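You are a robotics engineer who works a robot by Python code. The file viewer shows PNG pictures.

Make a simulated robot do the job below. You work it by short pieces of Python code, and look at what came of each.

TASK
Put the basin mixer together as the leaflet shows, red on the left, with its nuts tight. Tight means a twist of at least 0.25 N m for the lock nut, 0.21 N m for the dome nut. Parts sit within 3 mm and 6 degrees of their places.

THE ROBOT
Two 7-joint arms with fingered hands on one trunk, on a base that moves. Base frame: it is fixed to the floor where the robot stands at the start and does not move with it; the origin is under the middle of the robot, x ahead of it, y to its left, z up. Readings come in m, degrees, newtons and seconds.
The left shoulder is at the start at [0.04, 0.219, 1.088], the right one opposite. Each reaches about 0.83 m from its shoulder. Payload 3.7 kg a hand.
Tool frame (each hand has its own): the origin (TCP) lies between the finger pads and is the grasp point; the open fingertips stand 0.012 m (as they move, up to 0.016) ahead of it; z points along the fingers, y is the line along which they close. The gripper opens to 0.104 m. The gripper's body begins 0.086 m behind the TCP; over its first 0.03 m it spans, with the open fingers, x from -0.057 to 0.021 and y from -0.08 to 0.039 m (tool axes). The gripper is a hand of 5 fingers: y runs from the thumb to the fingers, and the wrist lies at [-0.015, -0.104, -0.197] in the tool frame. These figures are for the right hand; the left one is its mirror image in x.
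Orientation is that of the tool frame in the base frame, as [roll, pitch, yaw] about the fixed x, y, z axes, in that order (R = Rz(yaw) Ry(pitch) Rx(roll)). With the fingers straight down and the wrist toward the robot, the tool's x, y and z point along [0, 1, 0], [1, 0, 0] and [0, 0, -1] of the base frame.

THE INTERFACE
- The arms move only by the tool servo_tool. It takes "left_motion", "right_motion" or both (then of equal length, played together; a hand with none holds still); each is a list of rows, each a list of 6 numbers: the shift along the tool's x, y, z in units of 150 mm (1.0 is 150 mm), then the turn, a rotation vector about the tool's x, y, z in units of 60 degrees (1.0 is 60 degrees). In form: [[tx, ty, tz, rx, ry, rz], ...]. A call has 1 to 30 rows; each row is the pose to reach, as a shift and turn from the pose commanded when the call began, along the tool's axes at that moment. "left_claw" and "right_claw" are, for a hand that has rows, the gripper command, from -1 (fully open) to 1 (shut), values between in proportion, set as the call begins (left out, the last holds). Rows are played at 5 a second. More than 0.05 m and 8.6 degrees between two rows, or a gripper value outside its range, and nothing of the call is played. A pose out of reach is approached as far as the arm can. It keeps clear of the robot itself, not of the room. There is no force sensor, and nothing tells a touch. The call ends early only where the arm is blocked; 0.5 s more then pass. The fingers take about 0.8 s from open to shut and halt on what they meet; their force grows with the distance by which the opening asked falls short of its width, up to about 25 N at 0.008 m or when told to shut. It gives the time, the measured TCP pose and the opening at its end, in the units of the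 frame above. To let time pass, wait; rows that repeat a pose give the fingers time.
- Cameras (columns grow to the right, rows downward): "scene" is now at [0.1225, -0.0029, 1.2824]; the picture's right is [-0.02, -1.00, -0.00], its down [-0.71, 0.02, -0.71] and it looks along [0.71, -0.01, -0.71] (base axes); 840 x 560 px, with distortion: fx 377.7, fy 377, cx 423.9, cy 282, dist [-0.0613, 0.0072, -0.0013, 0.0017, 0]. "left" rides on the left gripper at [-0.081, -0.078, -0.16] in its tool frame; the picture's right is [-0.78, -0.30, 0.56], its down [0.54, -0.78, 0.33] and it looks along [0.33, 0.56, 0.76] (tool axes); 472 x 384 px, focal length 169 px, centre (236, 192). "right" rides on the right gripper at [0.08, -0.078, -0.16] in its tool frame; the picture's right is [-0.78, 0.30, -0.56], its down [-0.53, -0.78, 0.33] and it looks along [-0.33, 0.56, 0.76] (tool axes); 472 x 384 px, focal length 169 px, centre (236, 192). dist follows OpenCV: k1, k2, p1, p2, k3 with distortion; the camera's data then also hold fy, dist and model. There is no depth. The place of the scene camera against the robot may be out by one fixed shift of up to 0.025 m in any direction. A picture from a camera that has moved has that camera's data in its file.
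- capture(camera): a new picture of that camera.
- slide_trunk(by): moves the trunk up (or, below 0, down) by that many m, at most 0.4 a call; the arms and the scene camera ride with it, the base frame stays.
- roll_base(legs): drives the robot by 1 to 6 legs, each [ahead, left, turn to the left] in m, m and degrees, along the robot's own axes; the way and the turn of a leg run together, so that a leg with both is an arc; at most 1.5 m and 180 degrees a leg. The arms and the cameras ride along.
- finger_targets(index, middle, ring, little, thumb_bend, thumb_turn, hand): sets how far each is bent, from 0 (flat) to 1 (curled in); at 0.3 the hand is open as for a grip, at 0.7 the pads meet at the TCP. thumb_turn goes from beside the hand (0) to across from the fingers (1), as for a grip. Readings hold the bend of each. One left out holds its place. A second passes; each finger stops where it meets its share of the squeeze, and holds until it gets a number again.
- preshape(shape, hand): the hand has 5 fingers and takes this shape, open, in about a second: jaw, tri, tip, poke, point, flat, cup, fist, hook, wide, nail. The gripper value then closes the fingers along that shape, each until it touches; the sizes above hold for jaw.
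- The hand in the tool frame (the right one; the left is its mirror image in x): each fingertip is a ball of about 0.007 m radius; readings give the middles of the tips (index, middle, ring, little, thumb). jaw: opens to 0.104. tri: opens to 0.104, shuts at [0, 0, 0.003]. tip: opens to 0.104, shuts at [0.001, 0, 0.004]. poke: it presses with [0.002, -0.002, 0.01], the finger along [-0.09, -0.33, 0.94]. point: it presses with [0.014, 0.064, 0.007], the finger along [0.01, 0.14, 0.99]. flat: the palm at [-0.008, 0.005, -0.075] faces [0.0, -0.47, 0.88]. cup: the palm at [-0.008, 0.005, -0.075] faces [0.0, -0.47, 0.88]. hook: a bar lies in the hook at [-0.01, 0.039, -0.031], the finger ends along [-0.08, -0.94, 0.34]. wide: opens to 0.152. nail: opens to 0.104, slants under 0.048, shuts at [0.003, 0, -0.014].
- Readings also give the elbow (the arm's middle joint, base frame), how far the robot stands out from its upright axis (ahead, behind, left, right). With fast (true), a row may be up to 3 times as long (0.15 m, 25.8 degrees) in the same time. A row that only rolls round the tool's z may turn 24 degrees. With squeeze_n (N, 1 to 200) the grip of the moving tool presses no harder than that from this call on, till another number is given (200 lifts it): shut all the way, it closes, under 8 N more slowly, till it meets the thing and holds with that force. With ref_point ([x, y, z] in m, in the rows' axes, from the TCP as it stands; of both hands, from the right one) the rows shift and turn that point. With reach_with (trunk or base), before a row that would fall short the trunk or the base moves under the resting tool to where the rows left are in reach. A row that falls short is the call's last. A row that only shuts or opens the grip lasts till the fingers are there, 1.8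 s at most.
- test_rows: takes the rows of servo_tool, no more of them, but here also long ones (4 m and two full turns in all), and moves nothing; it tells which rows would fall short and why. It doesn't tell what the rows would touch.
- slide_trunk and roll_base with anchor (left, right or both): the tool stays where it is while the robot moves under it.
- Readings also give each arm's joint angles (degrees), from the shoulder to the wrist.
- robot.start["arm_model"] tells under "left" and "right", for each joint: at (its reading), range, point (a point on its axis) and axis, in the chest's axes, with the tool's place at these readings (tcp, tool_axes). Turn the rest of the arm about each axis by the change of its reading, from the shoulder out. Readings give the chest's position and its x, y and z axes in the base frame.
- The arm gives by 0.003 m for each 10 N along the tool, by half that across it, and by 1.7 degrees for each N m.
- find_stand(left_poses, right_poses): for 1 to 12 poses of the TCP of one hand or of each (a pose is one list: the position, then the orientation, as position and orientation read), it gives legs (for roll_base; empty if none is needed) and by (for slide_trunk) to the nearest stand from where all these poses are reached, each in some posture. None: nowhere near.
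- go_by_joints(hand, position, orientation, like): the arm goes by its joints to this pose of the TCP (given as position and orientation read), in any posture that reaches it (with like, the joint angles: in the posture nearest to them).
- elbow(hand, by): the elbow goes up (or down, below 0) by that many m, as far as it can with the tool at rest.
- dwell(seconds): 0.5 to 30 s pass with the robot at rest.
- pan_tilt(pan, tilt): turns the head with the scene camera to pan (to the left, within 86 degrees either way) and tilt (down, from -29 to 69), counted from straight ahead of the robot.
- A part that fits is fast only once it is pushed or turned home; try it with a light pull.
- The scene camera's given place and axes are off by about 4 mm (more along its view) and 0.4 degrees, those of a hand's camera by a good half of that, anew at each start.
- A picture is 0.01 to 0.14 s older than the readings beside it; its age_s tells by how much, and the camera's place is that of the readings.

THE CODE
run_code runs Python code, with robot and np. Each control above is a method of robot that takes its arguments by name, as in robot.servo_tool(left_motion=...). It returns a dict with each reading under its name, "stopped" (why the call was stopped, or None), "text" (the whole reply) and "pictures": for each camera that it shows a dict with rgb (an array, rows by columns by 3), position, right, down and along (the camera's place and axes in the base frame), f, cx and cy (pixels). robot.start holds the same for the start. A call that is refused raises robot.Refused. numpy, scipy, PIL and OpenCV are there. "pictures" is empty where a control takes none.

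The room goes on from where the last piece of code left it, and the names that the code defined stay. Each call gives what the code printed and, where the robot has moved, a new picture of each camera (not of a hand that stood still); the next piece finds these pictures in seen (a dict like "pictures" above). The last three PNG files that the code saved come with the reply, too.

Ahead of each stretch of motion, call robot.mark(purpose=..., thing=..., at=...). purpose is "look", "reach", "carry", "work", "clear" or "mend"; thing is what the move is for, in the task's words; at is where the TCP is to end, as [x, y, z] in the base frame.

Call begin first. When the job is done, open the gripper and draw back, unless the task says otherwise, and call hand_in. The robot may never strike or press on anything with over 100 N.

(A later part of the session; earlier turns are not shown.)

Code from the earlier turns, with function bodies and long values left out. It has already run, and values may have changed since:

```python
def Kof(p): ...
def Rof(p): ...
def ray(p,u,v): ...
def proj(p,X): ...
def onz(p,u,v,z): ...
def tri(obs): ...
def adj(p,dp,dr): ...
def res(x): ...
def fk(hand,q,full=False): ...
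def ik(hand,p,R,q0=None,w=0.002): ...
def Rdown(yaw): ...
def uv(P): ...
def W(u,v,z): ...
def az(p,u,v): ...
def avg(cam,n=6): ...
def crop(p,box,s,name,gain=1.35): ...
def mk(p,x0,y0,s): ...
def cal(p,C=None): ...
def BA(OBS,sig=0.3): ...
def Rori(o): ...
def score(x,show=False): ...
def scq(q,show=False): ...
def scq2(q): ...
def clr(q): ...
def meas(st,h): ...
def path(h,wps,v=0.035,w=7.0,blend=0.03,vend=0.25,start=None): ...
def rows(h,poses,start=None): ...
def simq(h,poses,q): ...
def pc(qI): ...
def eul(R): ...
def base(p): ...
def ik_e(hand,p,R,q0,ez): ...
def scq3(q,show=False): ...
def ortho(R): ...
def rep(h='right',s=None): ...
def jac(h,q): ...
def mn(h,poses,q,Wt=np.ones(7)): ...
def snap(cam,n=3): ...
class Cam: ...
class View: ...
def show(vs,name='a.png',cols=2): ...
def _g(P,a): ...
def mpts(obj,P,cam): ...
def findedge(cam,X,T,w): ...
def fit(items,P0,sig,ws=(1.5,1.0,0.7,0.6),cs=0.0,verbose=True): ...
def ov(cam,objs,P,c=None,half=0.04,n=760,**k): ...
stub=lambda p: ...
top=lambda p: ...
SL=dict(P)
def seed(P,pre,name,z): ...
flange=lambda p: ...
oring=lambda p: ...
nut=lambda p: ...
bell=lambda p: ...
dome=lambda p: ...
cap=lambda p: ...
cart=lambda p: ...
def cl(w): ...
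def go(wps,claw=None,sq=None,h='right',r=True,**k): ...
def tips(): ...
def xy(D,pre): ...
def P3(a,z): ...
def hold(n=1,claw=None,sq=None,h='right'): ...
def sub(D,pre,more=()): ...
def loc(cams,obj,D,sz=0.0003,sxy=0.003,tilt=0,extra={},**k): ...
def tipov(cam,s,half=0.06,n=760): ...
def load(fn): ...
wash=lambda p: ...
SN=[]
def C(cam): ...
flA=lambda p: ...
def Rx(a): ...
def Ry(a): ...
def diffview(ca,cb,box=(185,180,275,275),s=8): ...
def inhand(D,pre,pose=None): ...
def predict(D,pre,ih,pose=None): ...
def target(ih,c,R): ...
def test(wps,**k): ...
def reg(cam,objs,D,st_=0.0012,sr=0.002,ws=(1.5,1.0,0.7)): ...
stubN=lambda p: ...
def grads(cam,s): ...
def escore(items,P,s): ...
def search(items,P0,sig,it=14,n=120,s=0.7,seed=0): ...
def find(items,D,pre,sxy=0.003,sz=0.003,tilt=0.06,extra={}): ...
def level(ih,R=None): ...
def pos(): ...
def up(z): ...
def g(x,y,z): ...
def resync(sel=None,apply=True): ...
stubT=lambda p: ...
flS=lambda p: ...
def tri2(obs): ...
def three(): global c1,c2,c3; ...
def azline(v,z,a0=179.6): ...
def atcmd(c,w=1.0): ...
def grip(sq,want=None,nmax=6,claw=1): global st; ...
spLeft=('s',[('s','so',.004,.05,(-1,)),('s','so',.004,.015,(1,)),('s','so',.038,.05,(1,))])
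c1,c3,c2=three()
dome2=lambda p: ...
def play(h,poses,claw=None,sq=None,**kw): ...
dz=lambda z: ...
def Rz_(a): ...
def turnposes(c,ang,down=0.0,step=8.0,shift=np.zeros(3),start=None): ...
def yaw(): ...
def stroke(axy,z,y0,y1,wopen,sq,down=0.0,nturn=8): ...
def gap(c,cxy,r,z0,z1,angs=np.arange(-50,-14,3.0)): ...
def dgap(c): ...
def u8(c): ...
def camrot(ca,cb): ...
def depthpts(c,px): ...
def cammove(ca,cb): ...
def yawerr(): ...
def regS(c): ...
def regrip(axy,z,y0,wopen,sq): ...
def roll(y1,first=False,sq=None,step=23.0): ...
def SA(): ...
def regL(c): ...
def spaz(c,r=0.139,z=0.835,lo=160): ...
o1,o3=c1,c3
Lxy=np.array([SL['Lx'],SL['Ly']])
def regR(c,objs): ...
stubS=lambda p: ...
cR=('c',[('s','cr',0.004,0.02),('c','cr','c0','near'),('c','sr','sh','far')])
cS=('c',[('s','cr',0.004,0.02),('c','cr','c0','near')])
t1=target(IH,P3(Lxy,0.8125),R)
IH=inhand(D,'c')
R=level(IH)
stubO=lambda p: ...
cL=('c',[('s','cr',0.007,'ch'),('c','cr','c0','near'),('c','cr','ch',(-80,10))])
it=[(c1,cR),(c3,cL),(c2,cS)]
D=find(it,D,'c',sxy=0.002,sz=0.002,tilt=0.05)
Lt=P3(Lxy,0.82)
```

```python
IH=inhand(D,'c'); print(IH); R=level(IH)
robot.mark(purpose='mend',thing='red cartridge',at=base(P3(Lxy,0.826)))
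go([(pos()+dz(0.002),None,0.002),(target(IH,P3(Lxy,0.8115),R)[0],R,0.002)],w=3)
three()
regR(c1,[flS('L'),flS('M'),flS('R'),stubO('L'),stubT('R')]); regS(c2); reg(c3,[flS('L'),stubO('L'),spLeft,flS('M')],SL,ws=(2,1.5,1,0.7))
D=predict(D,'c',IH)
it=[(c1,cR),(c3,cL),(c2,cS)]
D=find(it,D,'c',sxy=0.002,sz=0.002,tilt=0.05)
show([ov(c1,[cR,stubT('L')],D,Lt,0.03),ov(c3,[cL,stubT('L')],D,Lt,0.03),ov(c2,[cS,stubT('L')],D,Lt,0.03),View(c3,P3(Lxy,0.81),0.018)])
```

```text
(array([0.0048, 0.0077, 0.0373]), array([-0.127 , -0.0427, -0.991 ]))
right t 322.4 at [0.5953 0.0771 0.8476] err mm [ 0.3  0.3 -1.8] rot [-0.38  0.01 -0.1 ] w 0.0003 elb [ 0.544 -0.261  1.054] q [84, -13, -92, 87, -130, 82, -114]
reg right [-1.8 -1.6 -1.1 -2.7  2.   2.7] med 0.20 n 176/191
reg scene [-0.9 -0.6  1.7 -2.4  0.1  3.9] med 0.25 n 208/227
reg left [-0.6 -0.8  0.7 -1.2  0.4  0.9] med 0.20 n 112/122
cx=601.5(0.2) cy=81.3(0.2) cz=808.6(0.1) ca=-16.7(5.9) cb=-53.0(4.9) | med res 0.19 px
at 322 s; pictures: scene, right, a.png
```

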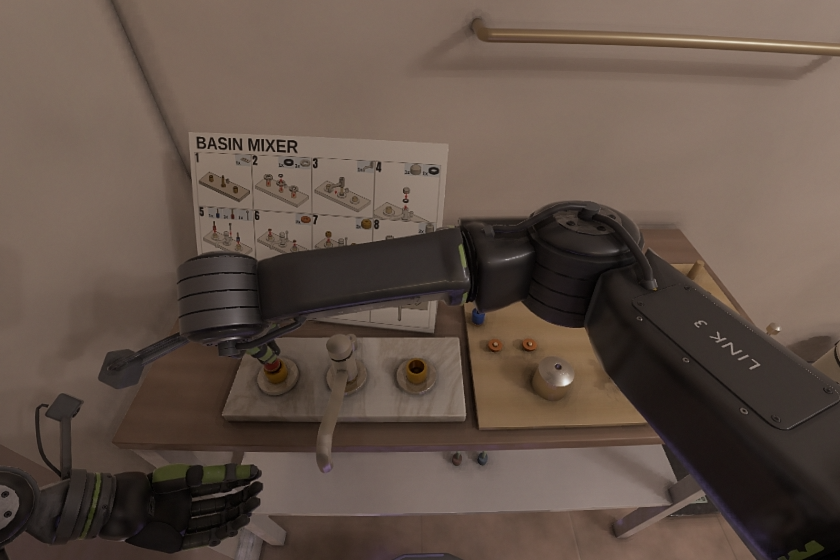

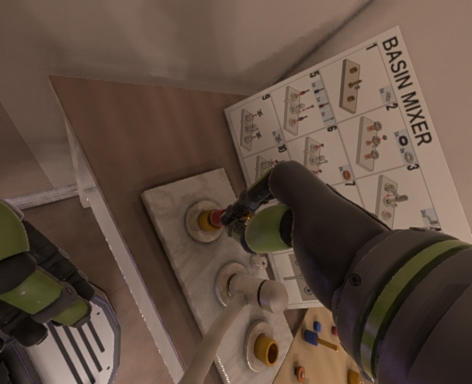

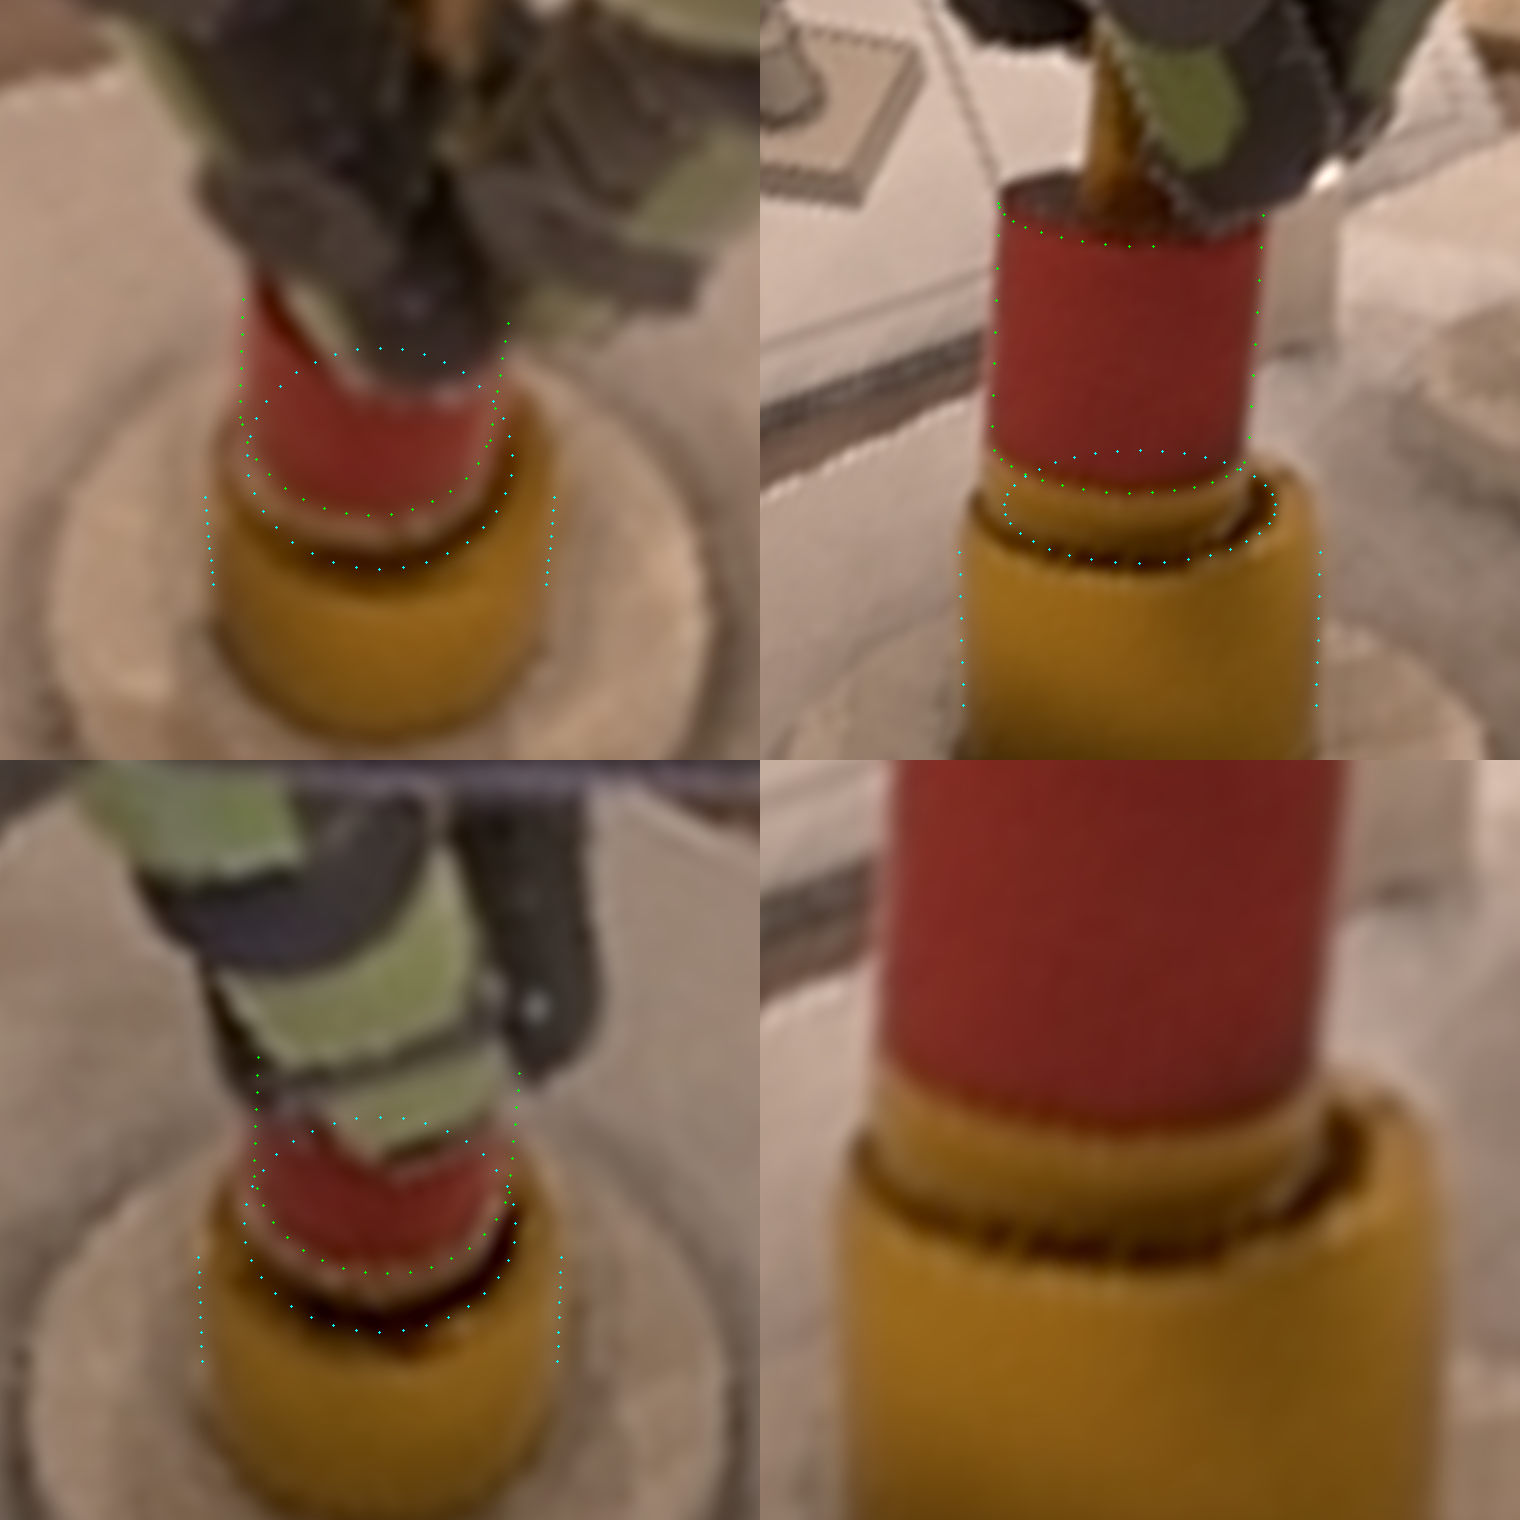

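```python
p0=pos()
go([(p0+dz(0.0025),None,0.002),(p0+np.array([-0.0015,-0.0005,0.0025]),None,0.002)])
def mcart(D,IH=None,stub='L'):
    global it
    three(); o='R' if stub=='L' else 'L'
    regR(c1,[flS('L'),flS('M'),flS('R'),stubO(stub),stubT(o)]); regS(c2); reg(c3,[flS('L'),stubO('L'),spLeft,flS('M')],SL,ws=(2,1.5,1,0.7))
    if IH is not None: D=predict(D,'c',IH)
    it=[(c1,cR),(c3,cL),(c2,cS)]
    D=find(it,D,'c',sxy=0.002,sz=0.002,tilt=0.05)
    return D
D['cz']+=0.002; D['cx']-=0.001
cL=('c',[('s','cr',0.006,'ch'),('s','cr',0.0062,0.012),('c','cr','c0','near'),('c','cr','ch',(-80,10))])
D=mcart(D)
show([ov(c1,[cR,stubT('L')],D,Lt,0.03),ov(c3,[cL,stubT('L')],D,Lt,0.03),ov(c2,[cS,stubT('L')],D,Lt,0.03),View(c3,P3(Lxy,0.81),0.018)])
```

```text
right t 323.3 at [0.593  0.0755 0.8491] err mm [-0.5 -0.9 -2.8] rot [-0.38  0.01 -0.1 ] w 0.0003 elb [ 0.544 -0.263  1.055] q [84, -13, -92, 87, -130, 82, -114]
reg right [-0.7 -2.2 -1.5 -2.7  1.5  3.1] med 0.20 n 177/191
reg scene [-0.7 -0.5  1.4 -2.6  0.1  4.2] med 0.30 n 210/227
reg left [-0.5 -0.9  0.6 -1.3  0.4  0.8] med 0.20 n 114/122
cx=602.1(0.1) cy=81.4(0.2) cz=811.2(0.1) ca=-64.6(5.2) cb=-80.8(5.0) | med res 0.20 px
at 323 s; pictures: scene, a.png
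```

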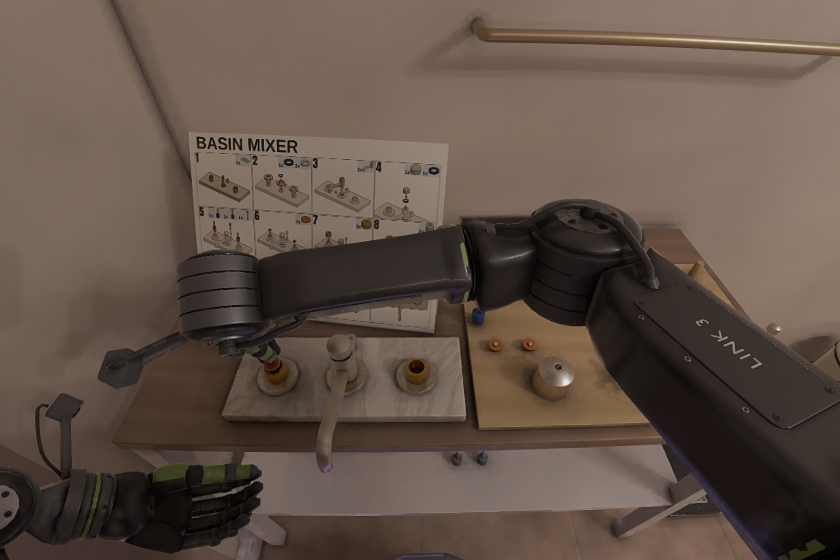

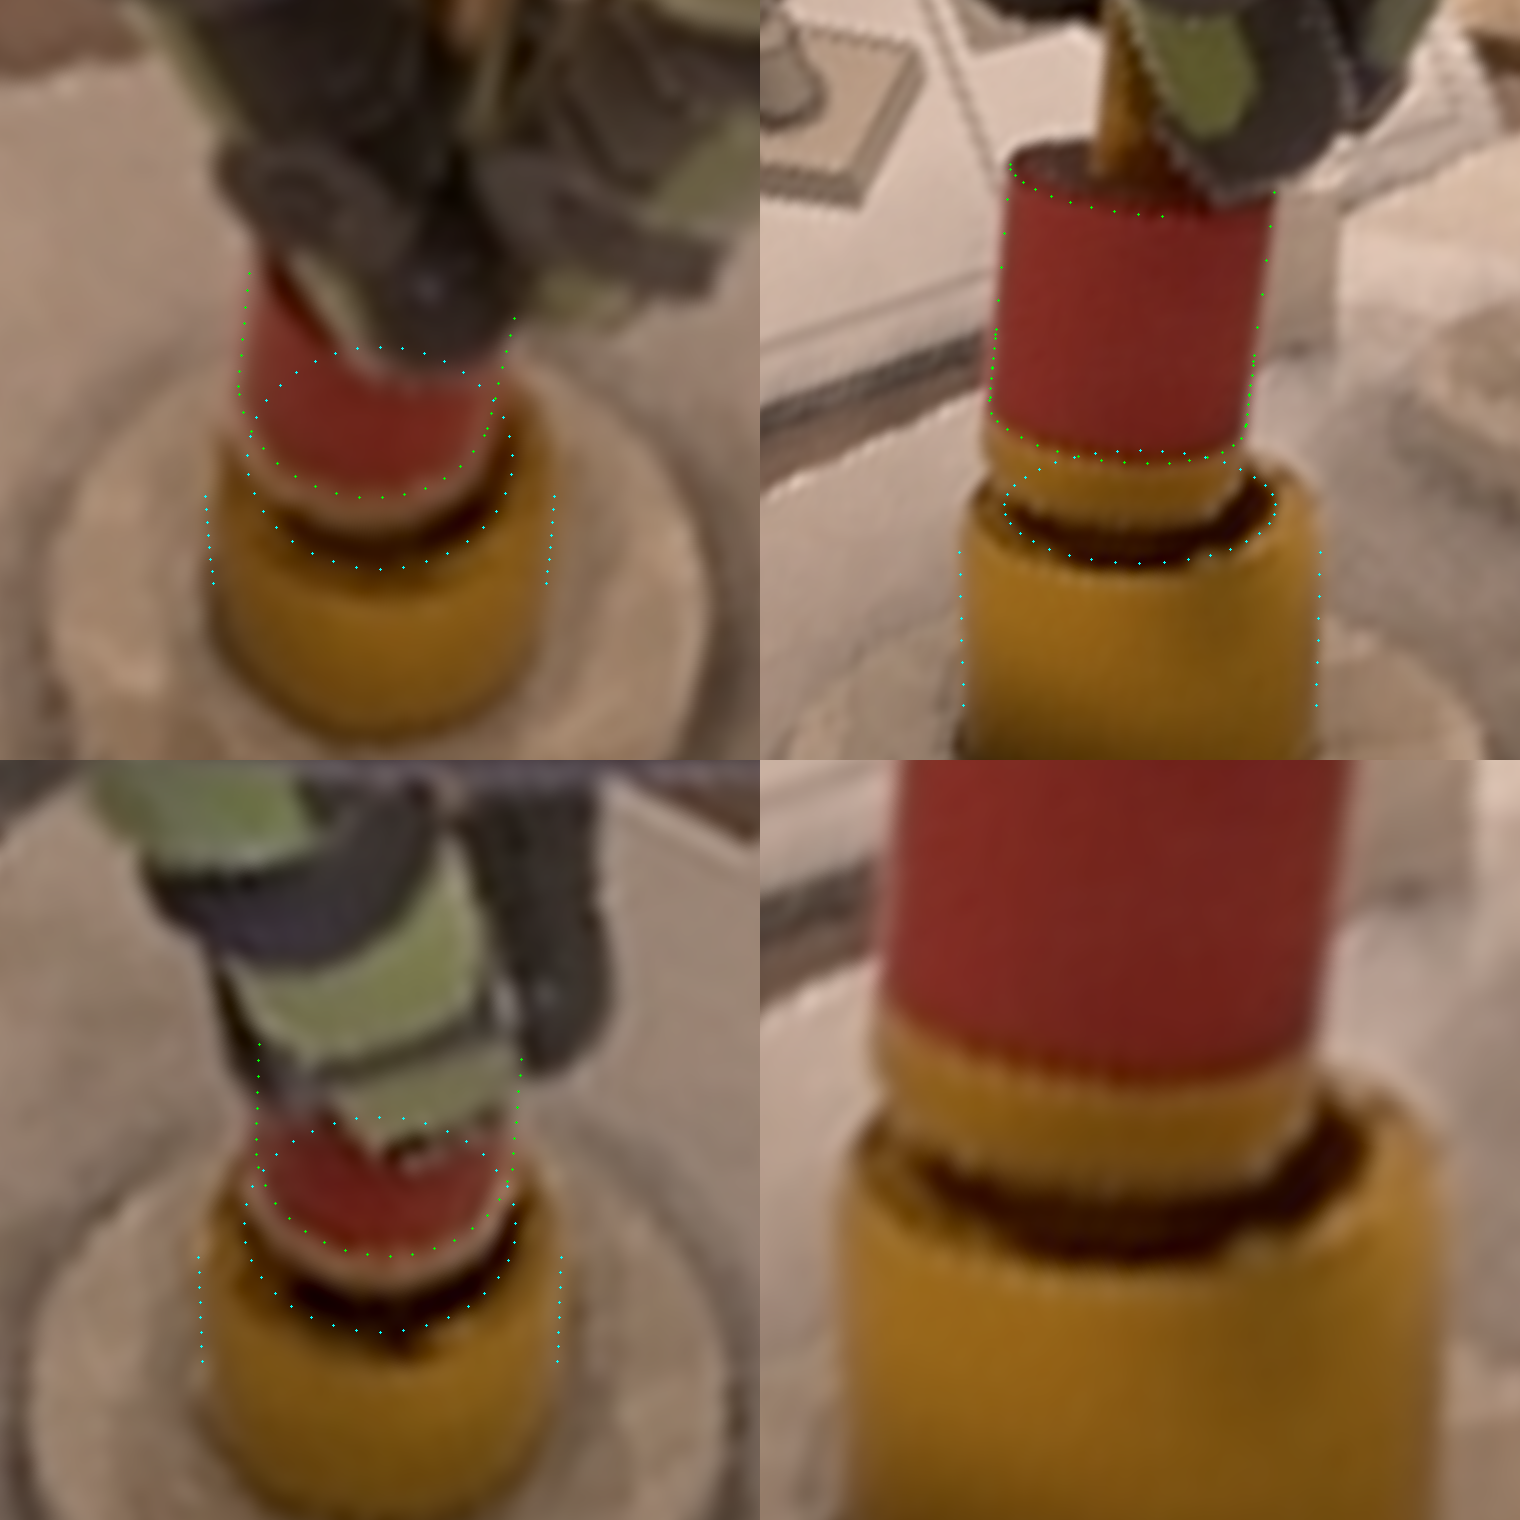

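```python
d=np.r_[Lxy-(xy(D,'c')+[0.0003,0.0003]),0]; print(d)
IH=inhand(D,'c')
go([(pos()+d,None,0.002)])
D=mcart(D,IH)
show([ov(c1,[cR,stubT('L')],D,Lt,0.03),ov(c3,[cL,stubT('L')],D,Lt,0.03),ov(c2,[cS,stubT('L')],D,Lt,0.03),View(c3,P3(Lxy,0.81),0.018)])
```

```text
[-0.0024 -0.0014  0.    ]
right t 324.0 at [0.5921 0.0737 0.8497] err mm [ 1.  -1.2 -2.2] rot [-0.38  0.01 -0.2 ] w 0.0003 elb [ 0.544 -0.263  1.055] q [84, -13, -92, 88, -130, 82, -114]
reg right [-1.  -1.8 -1.4 -2.2  1.6  2.4] med 0.20 n 179/191
reg scene [-0.7 -0.5  1.2 -2.8  0.   4.7] med 0.30 n 207/227
reg left [-0.4 -1.   0.6 -1.3  0.4  0.5] med 0.20 n 110/122
cx=599.3(0.1) cy=80.4(0.2) cz=811.3(0.1) ca=-62.7(5.3) cb=-81.8(5.3) | med res 0.19 px
at 324 s; pictures: scene, a.png
```

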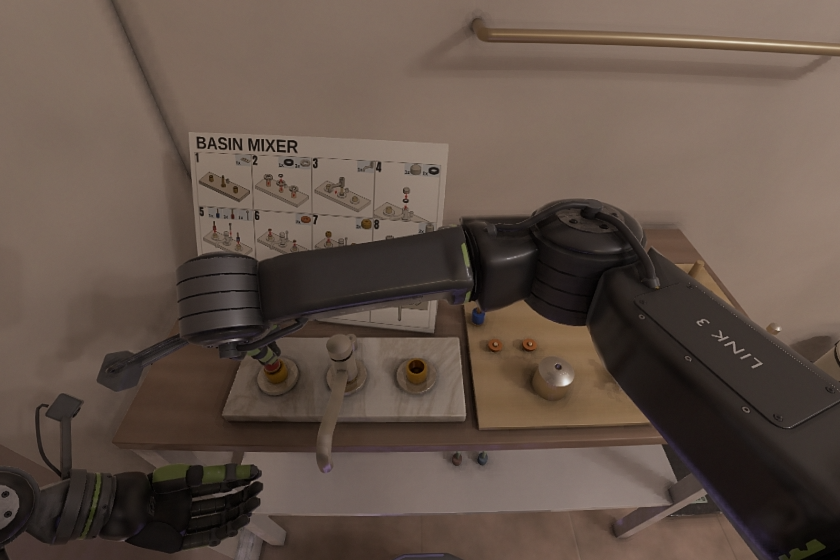

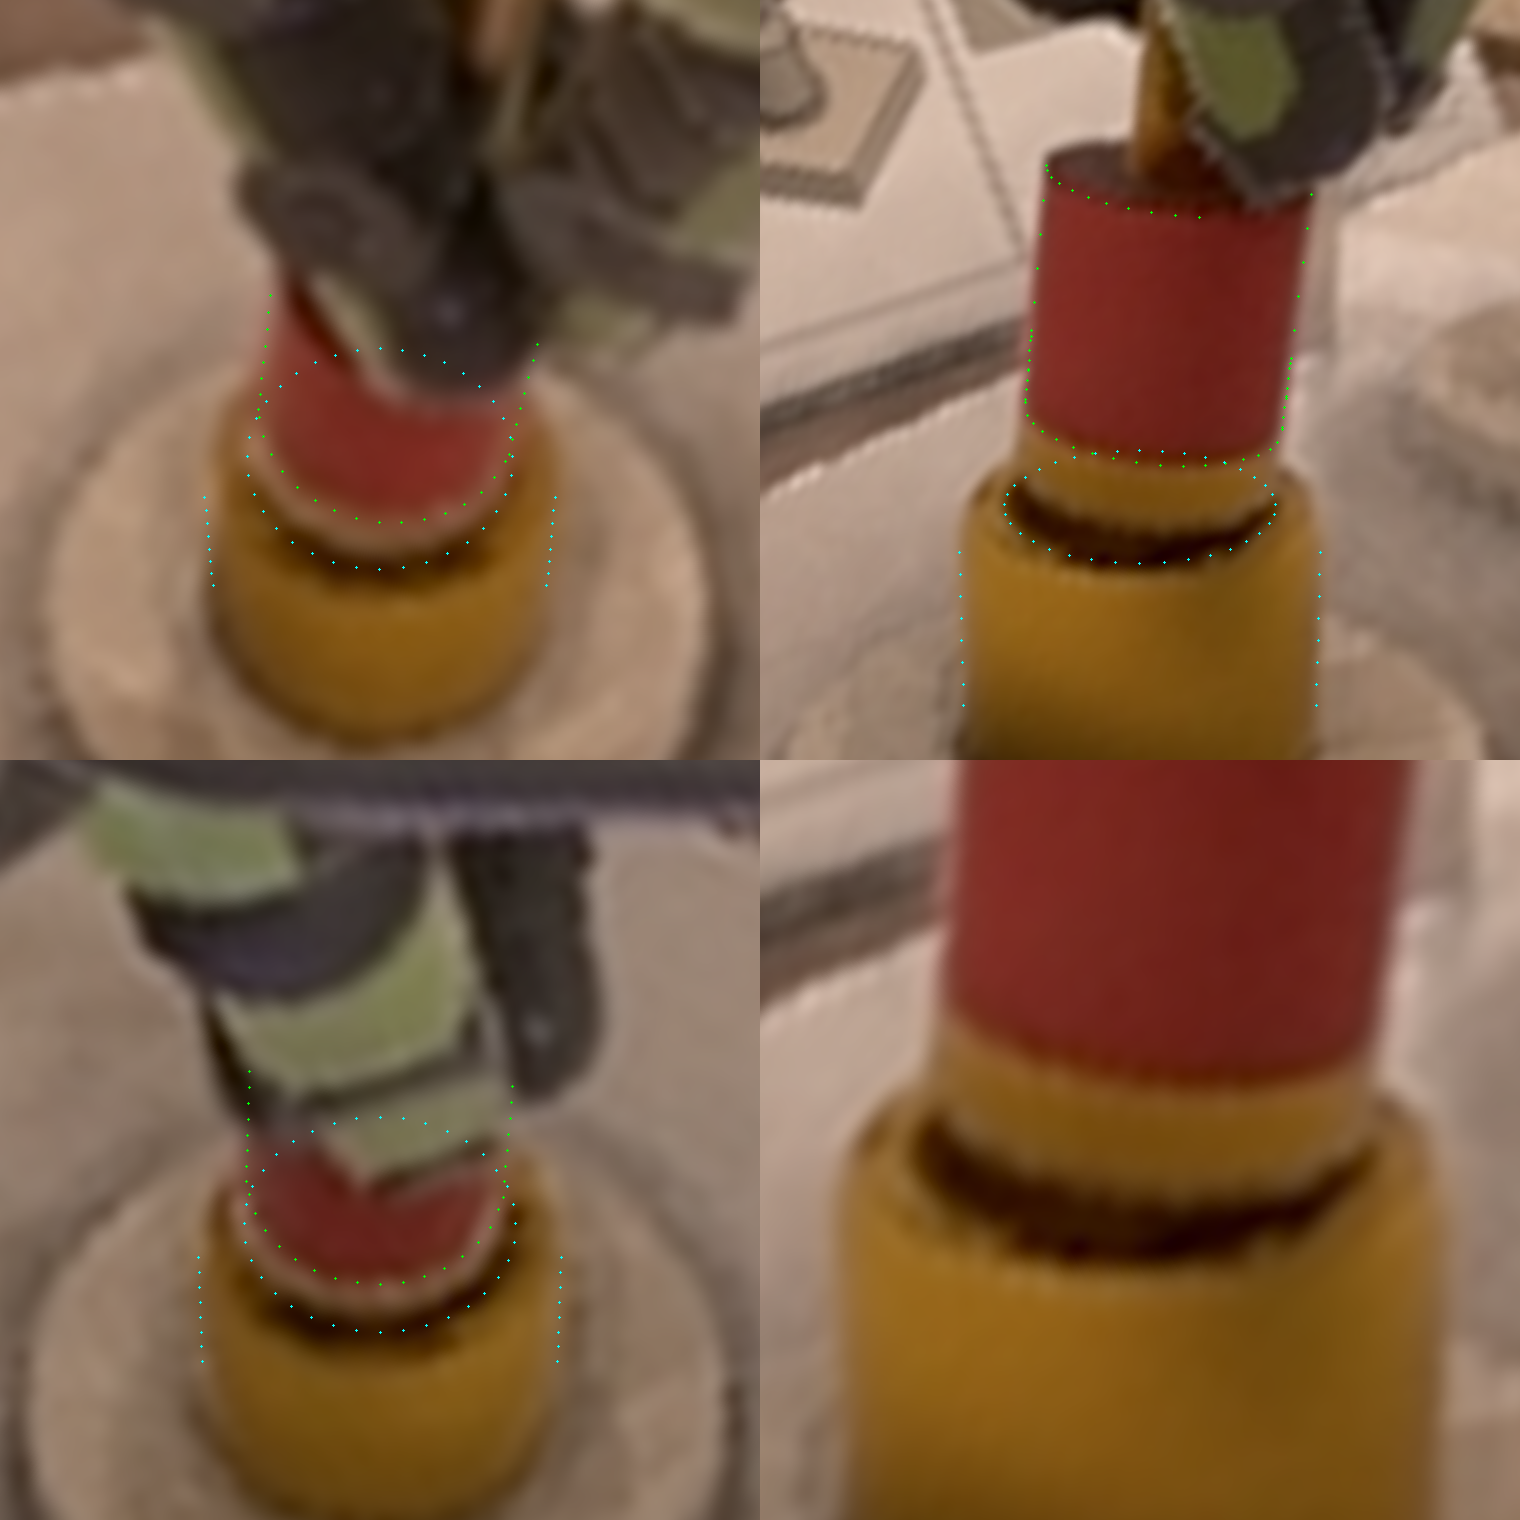

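```python
p0=pos()+np.array([0.0006,-0.0002,0])
robot.mark(purpose='carry',thing='red cartridge',at=base(p0+np.array([0.002,0.0027,-0.022])))
go([(p0+dz(-0.0005),None,0.002),(p0+dz(-0.0045),None,0.002),(p0+np.array([0.0015,0.002,-0.0095]),None,0.0025)],blend=0.001)
three(); reg(c3,[flS('L'),stubO('L'),spLeft,flS('M')],SL,ws=(2,1.5,1,0.7))
show([View(c1,Lt,0.03),View(c3,Lt,0.03)])
```

```text
right t 325.7 at [0.5942 0.0765 0.8409] err mm [ 1.  -0.2 -1.5] rot [-0.46 -0.04 -0.2 ] w 0.0003 elb [ 0.543 -0.26   1.053] q [83, -14, -92, 87, -131, 81, -114]
reg left [-0.5 -1.   0.6 -1.3  0.2  0.6] med 0.20 n 114/122
at 326 s; pictures: scene, right, a.png
```

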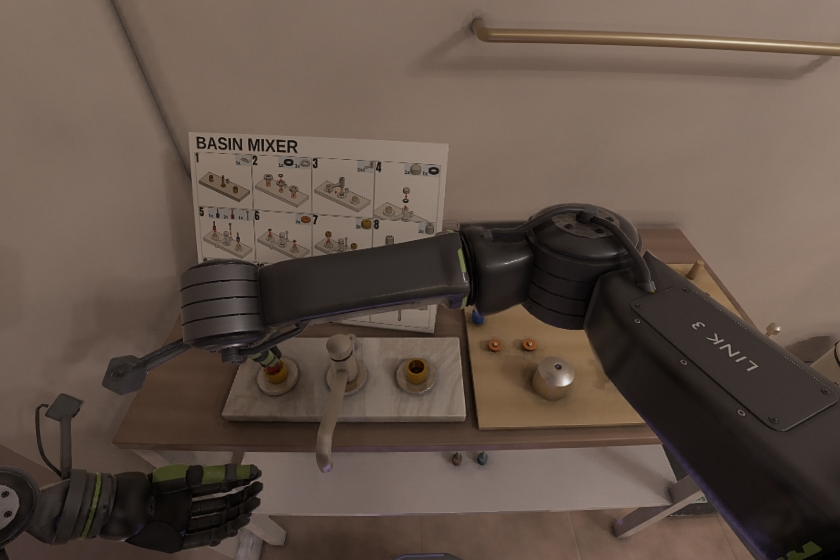

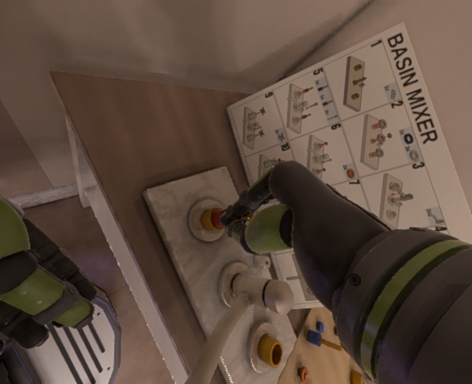

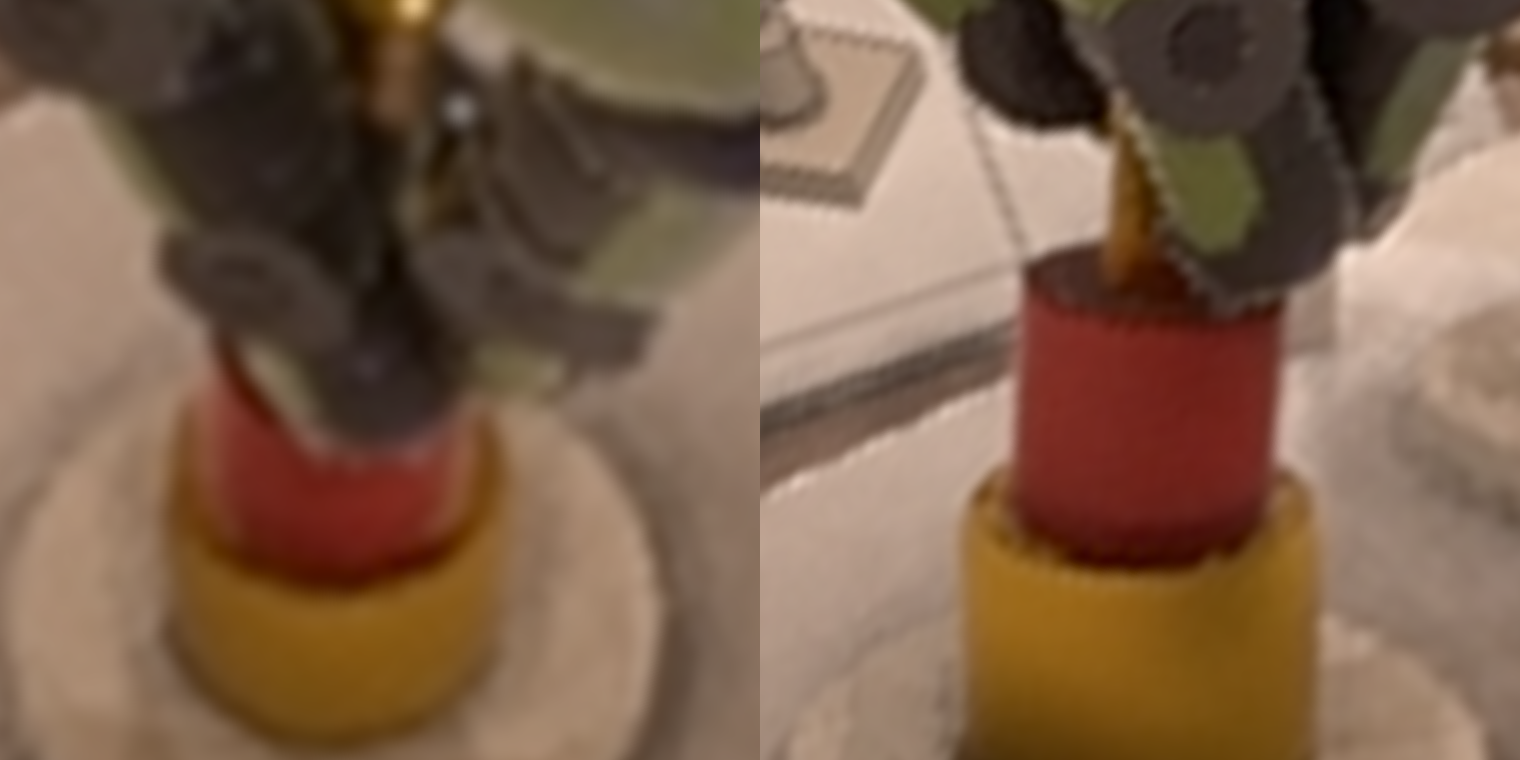

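```python
p0=pos()
go([(p0+np.array([0.0008,0.0005,-0.003]),None,0.003),(p0+np.array([0.0008,0.0005,-0.013]),None,0.003)],blend=0.001)
three(); reg(c3,[flS('L'),stubO('L'),spLeft,flS('M')],SL,ws=(2,1.5,1,0.7))
lf=np.array([0.78,0.05,0.875])
show([View(c1,Lt,0.03),View(c3,Lt,0.03),View(SN[-30-3] if False else c1,np.array([0.78,0.08,0.88]),0.09)])
```

```text
right t 327.4 at [0.5936 0.0771 0.8289] err mm [-0.5 -0.1 -0.5] rot [-0.32 -0.07 -0.19] w 0.0003 elb [ 0.545 -0.258  1.045] q [82, -14, -94, 86, -132, 80, -113]
reg left [-0.6 -0.6  0.6 -1.2  0.6  0.7] med 0.20 n 108/122
at 327 s; pictures: scene, right, a.png
```

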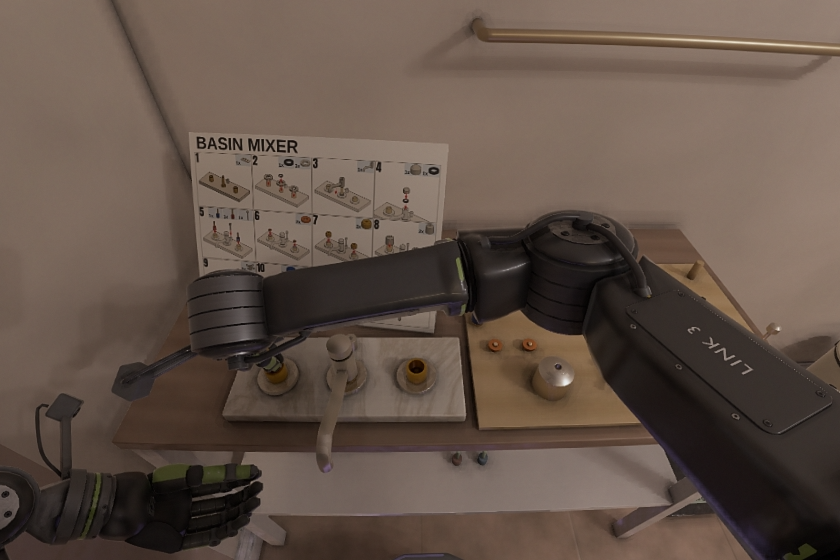

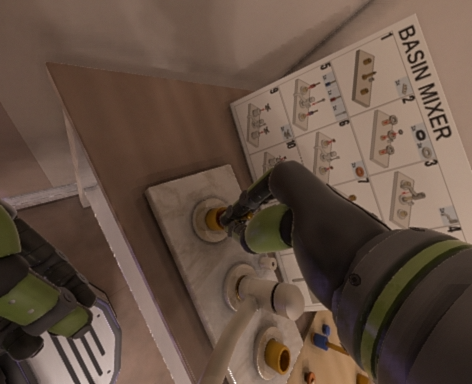

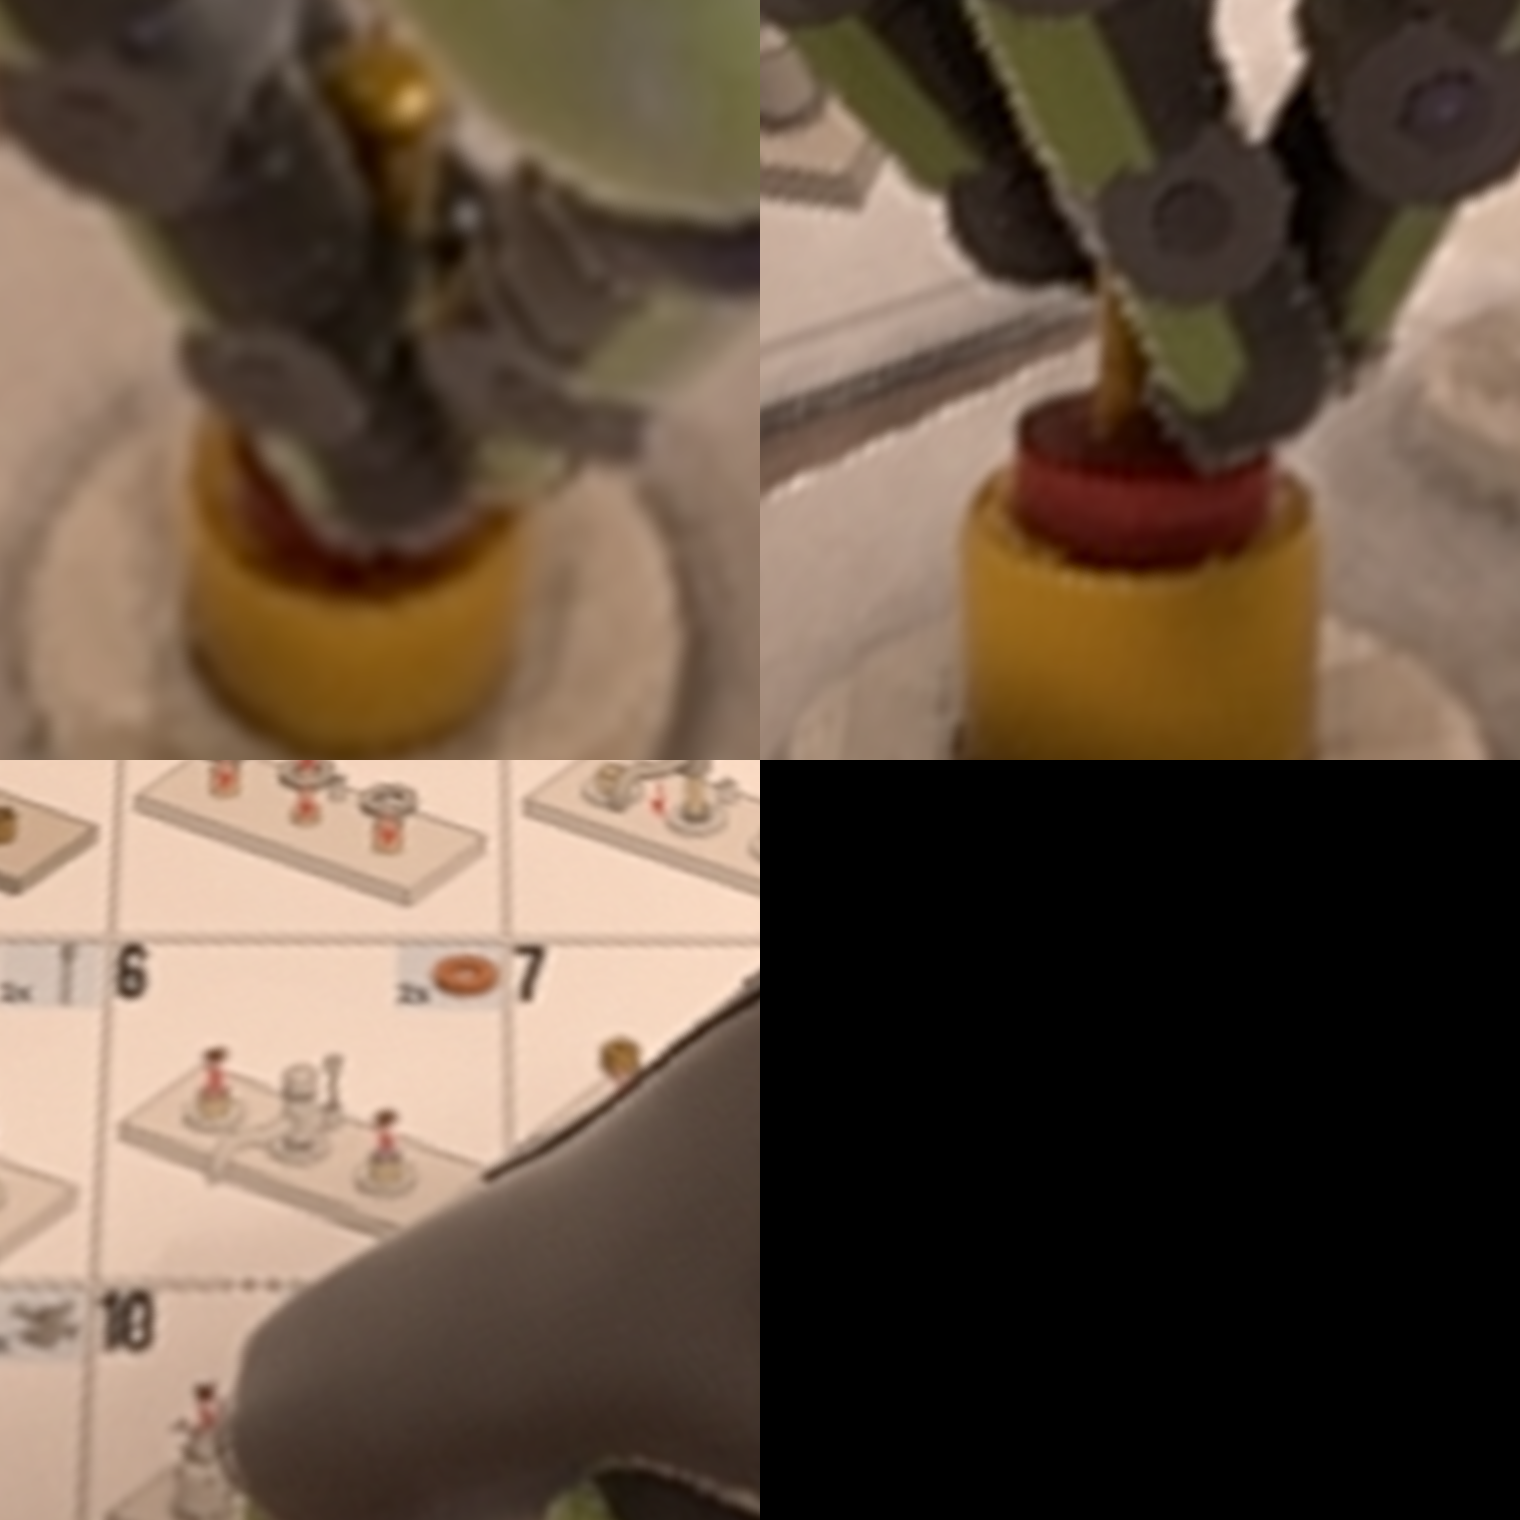

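```python
p0=pos(); b3=c3
go([(p0+dz(-0.004),None,0.002)])
three(); reg(c3,[flS('L'),stubO('L'),spLeft,flS('M')],SL,ws=(2,1.5,1,0.7))
show([View(b3,Lt,0.03),View(c3,Lt,0.03)])
```

```text
right t 328.7 at [0.5941 0.0778 0.8274] err mm [0.  0.6 2. ] rot [-0.18 -0.09 -0.08] w 0.0003 elb [ 0.539 -0.262  1.045] q [82, -14, -94, 86, -132, 80, -113]
reg left [-1.8 -1.1  0.6 -0.4  0.6 -0.5] med 0.20 n 114/122
at 329 s; pictures: scene, a.png
```

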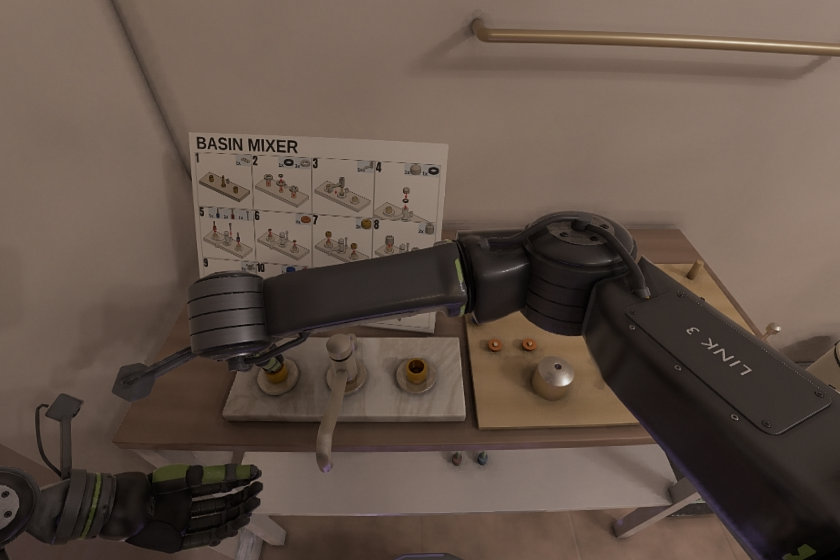

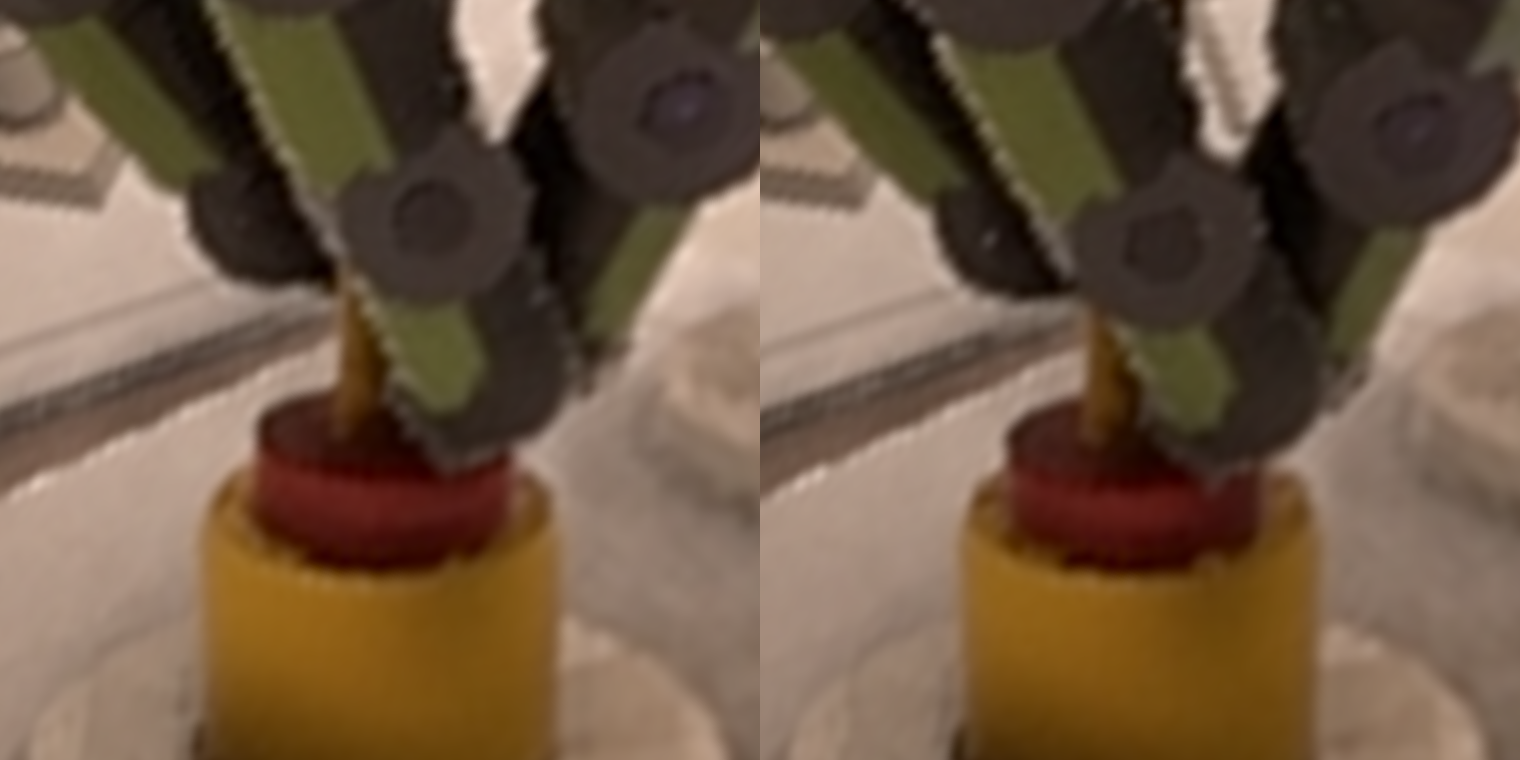

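```python
from PIL import Image
def crop(c,box,s=10):
    a=c.img; a=a*255 if a.max()<=1.5 else a
    im=Image.fromarray(np.clip(a*1.4,0,255).astype(np.uint8)).crop(box)
    return im.resize((im.width*s,im.height*s),Image.LANCZOS)
crop(o1,(55,15,185,115),11).save('a.png')
cands=[(i,c.o.round(2)) for i,c in enumerate(SN) if c.img.shape[0]!=560 and c.o[0]>0.55 and c.o[1]>-0.25]
print(cands)
```

```text
[(0, array([ 0.65, -0.25,  0.96])), (2, array([ 0.65, -0.25,  0.95])), (4, array([ 0.64, -0.25,  0.94])), (5, array([ 0.64, -0.25,  0.95])), (8, array([ 0.64, -0.25,  0.98])), (70, array([0.58, 0.09, 1.07])), (73, array([0.59, 0.1 , 1.04])), (76, array([0.59, 0.1 , 1.03])), (79, array([0.59, 0.11, 0.98])), (102, array([ 0.71, -0.21,  1.01])), (108, array([ 0.71, -0.21,  0.98])), (111, array([ 0.71, -0.21,  0.94])), (120, array([0.6 , 0.09, 1.03])), (123, array([0.6 , 0.09, 1.03])), (126, array([0.6 , 0.09, 1.02])), (129, array([0.6 , 0.09, 1.02])), (132, array([0.6 , 0.09, 1.02])), (135, array([0.6 , 0.09, 1.02])), (138, array([0.6 , 0.09, 1.02])), (141, array([0.6 , 0.09, 1.02])), (144, array([0.63, 0.09, 1.02])), (145, array([0.63, 0.09, 1.02])), (146, array([0.63, 0.09, 1.02])), (149, array([0.63, 0.09, 1.02])), (152, array([0.63, 0.09, 1.02])), (155, array([0.63, 0.09, 1.02])), (158, array([0.63, 0.09, 1.02])), (161, array([0.63, 0.09, 1.02])), (171, array([0.63, 0.09, 1.02])), (174, array([0.63, 0.08, 1.02])), (177, array([0.63, 0.08, 1.02])), (180, array([0.63, 0.09, 1.02]))]
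at 329 s; pictures: a.png
```

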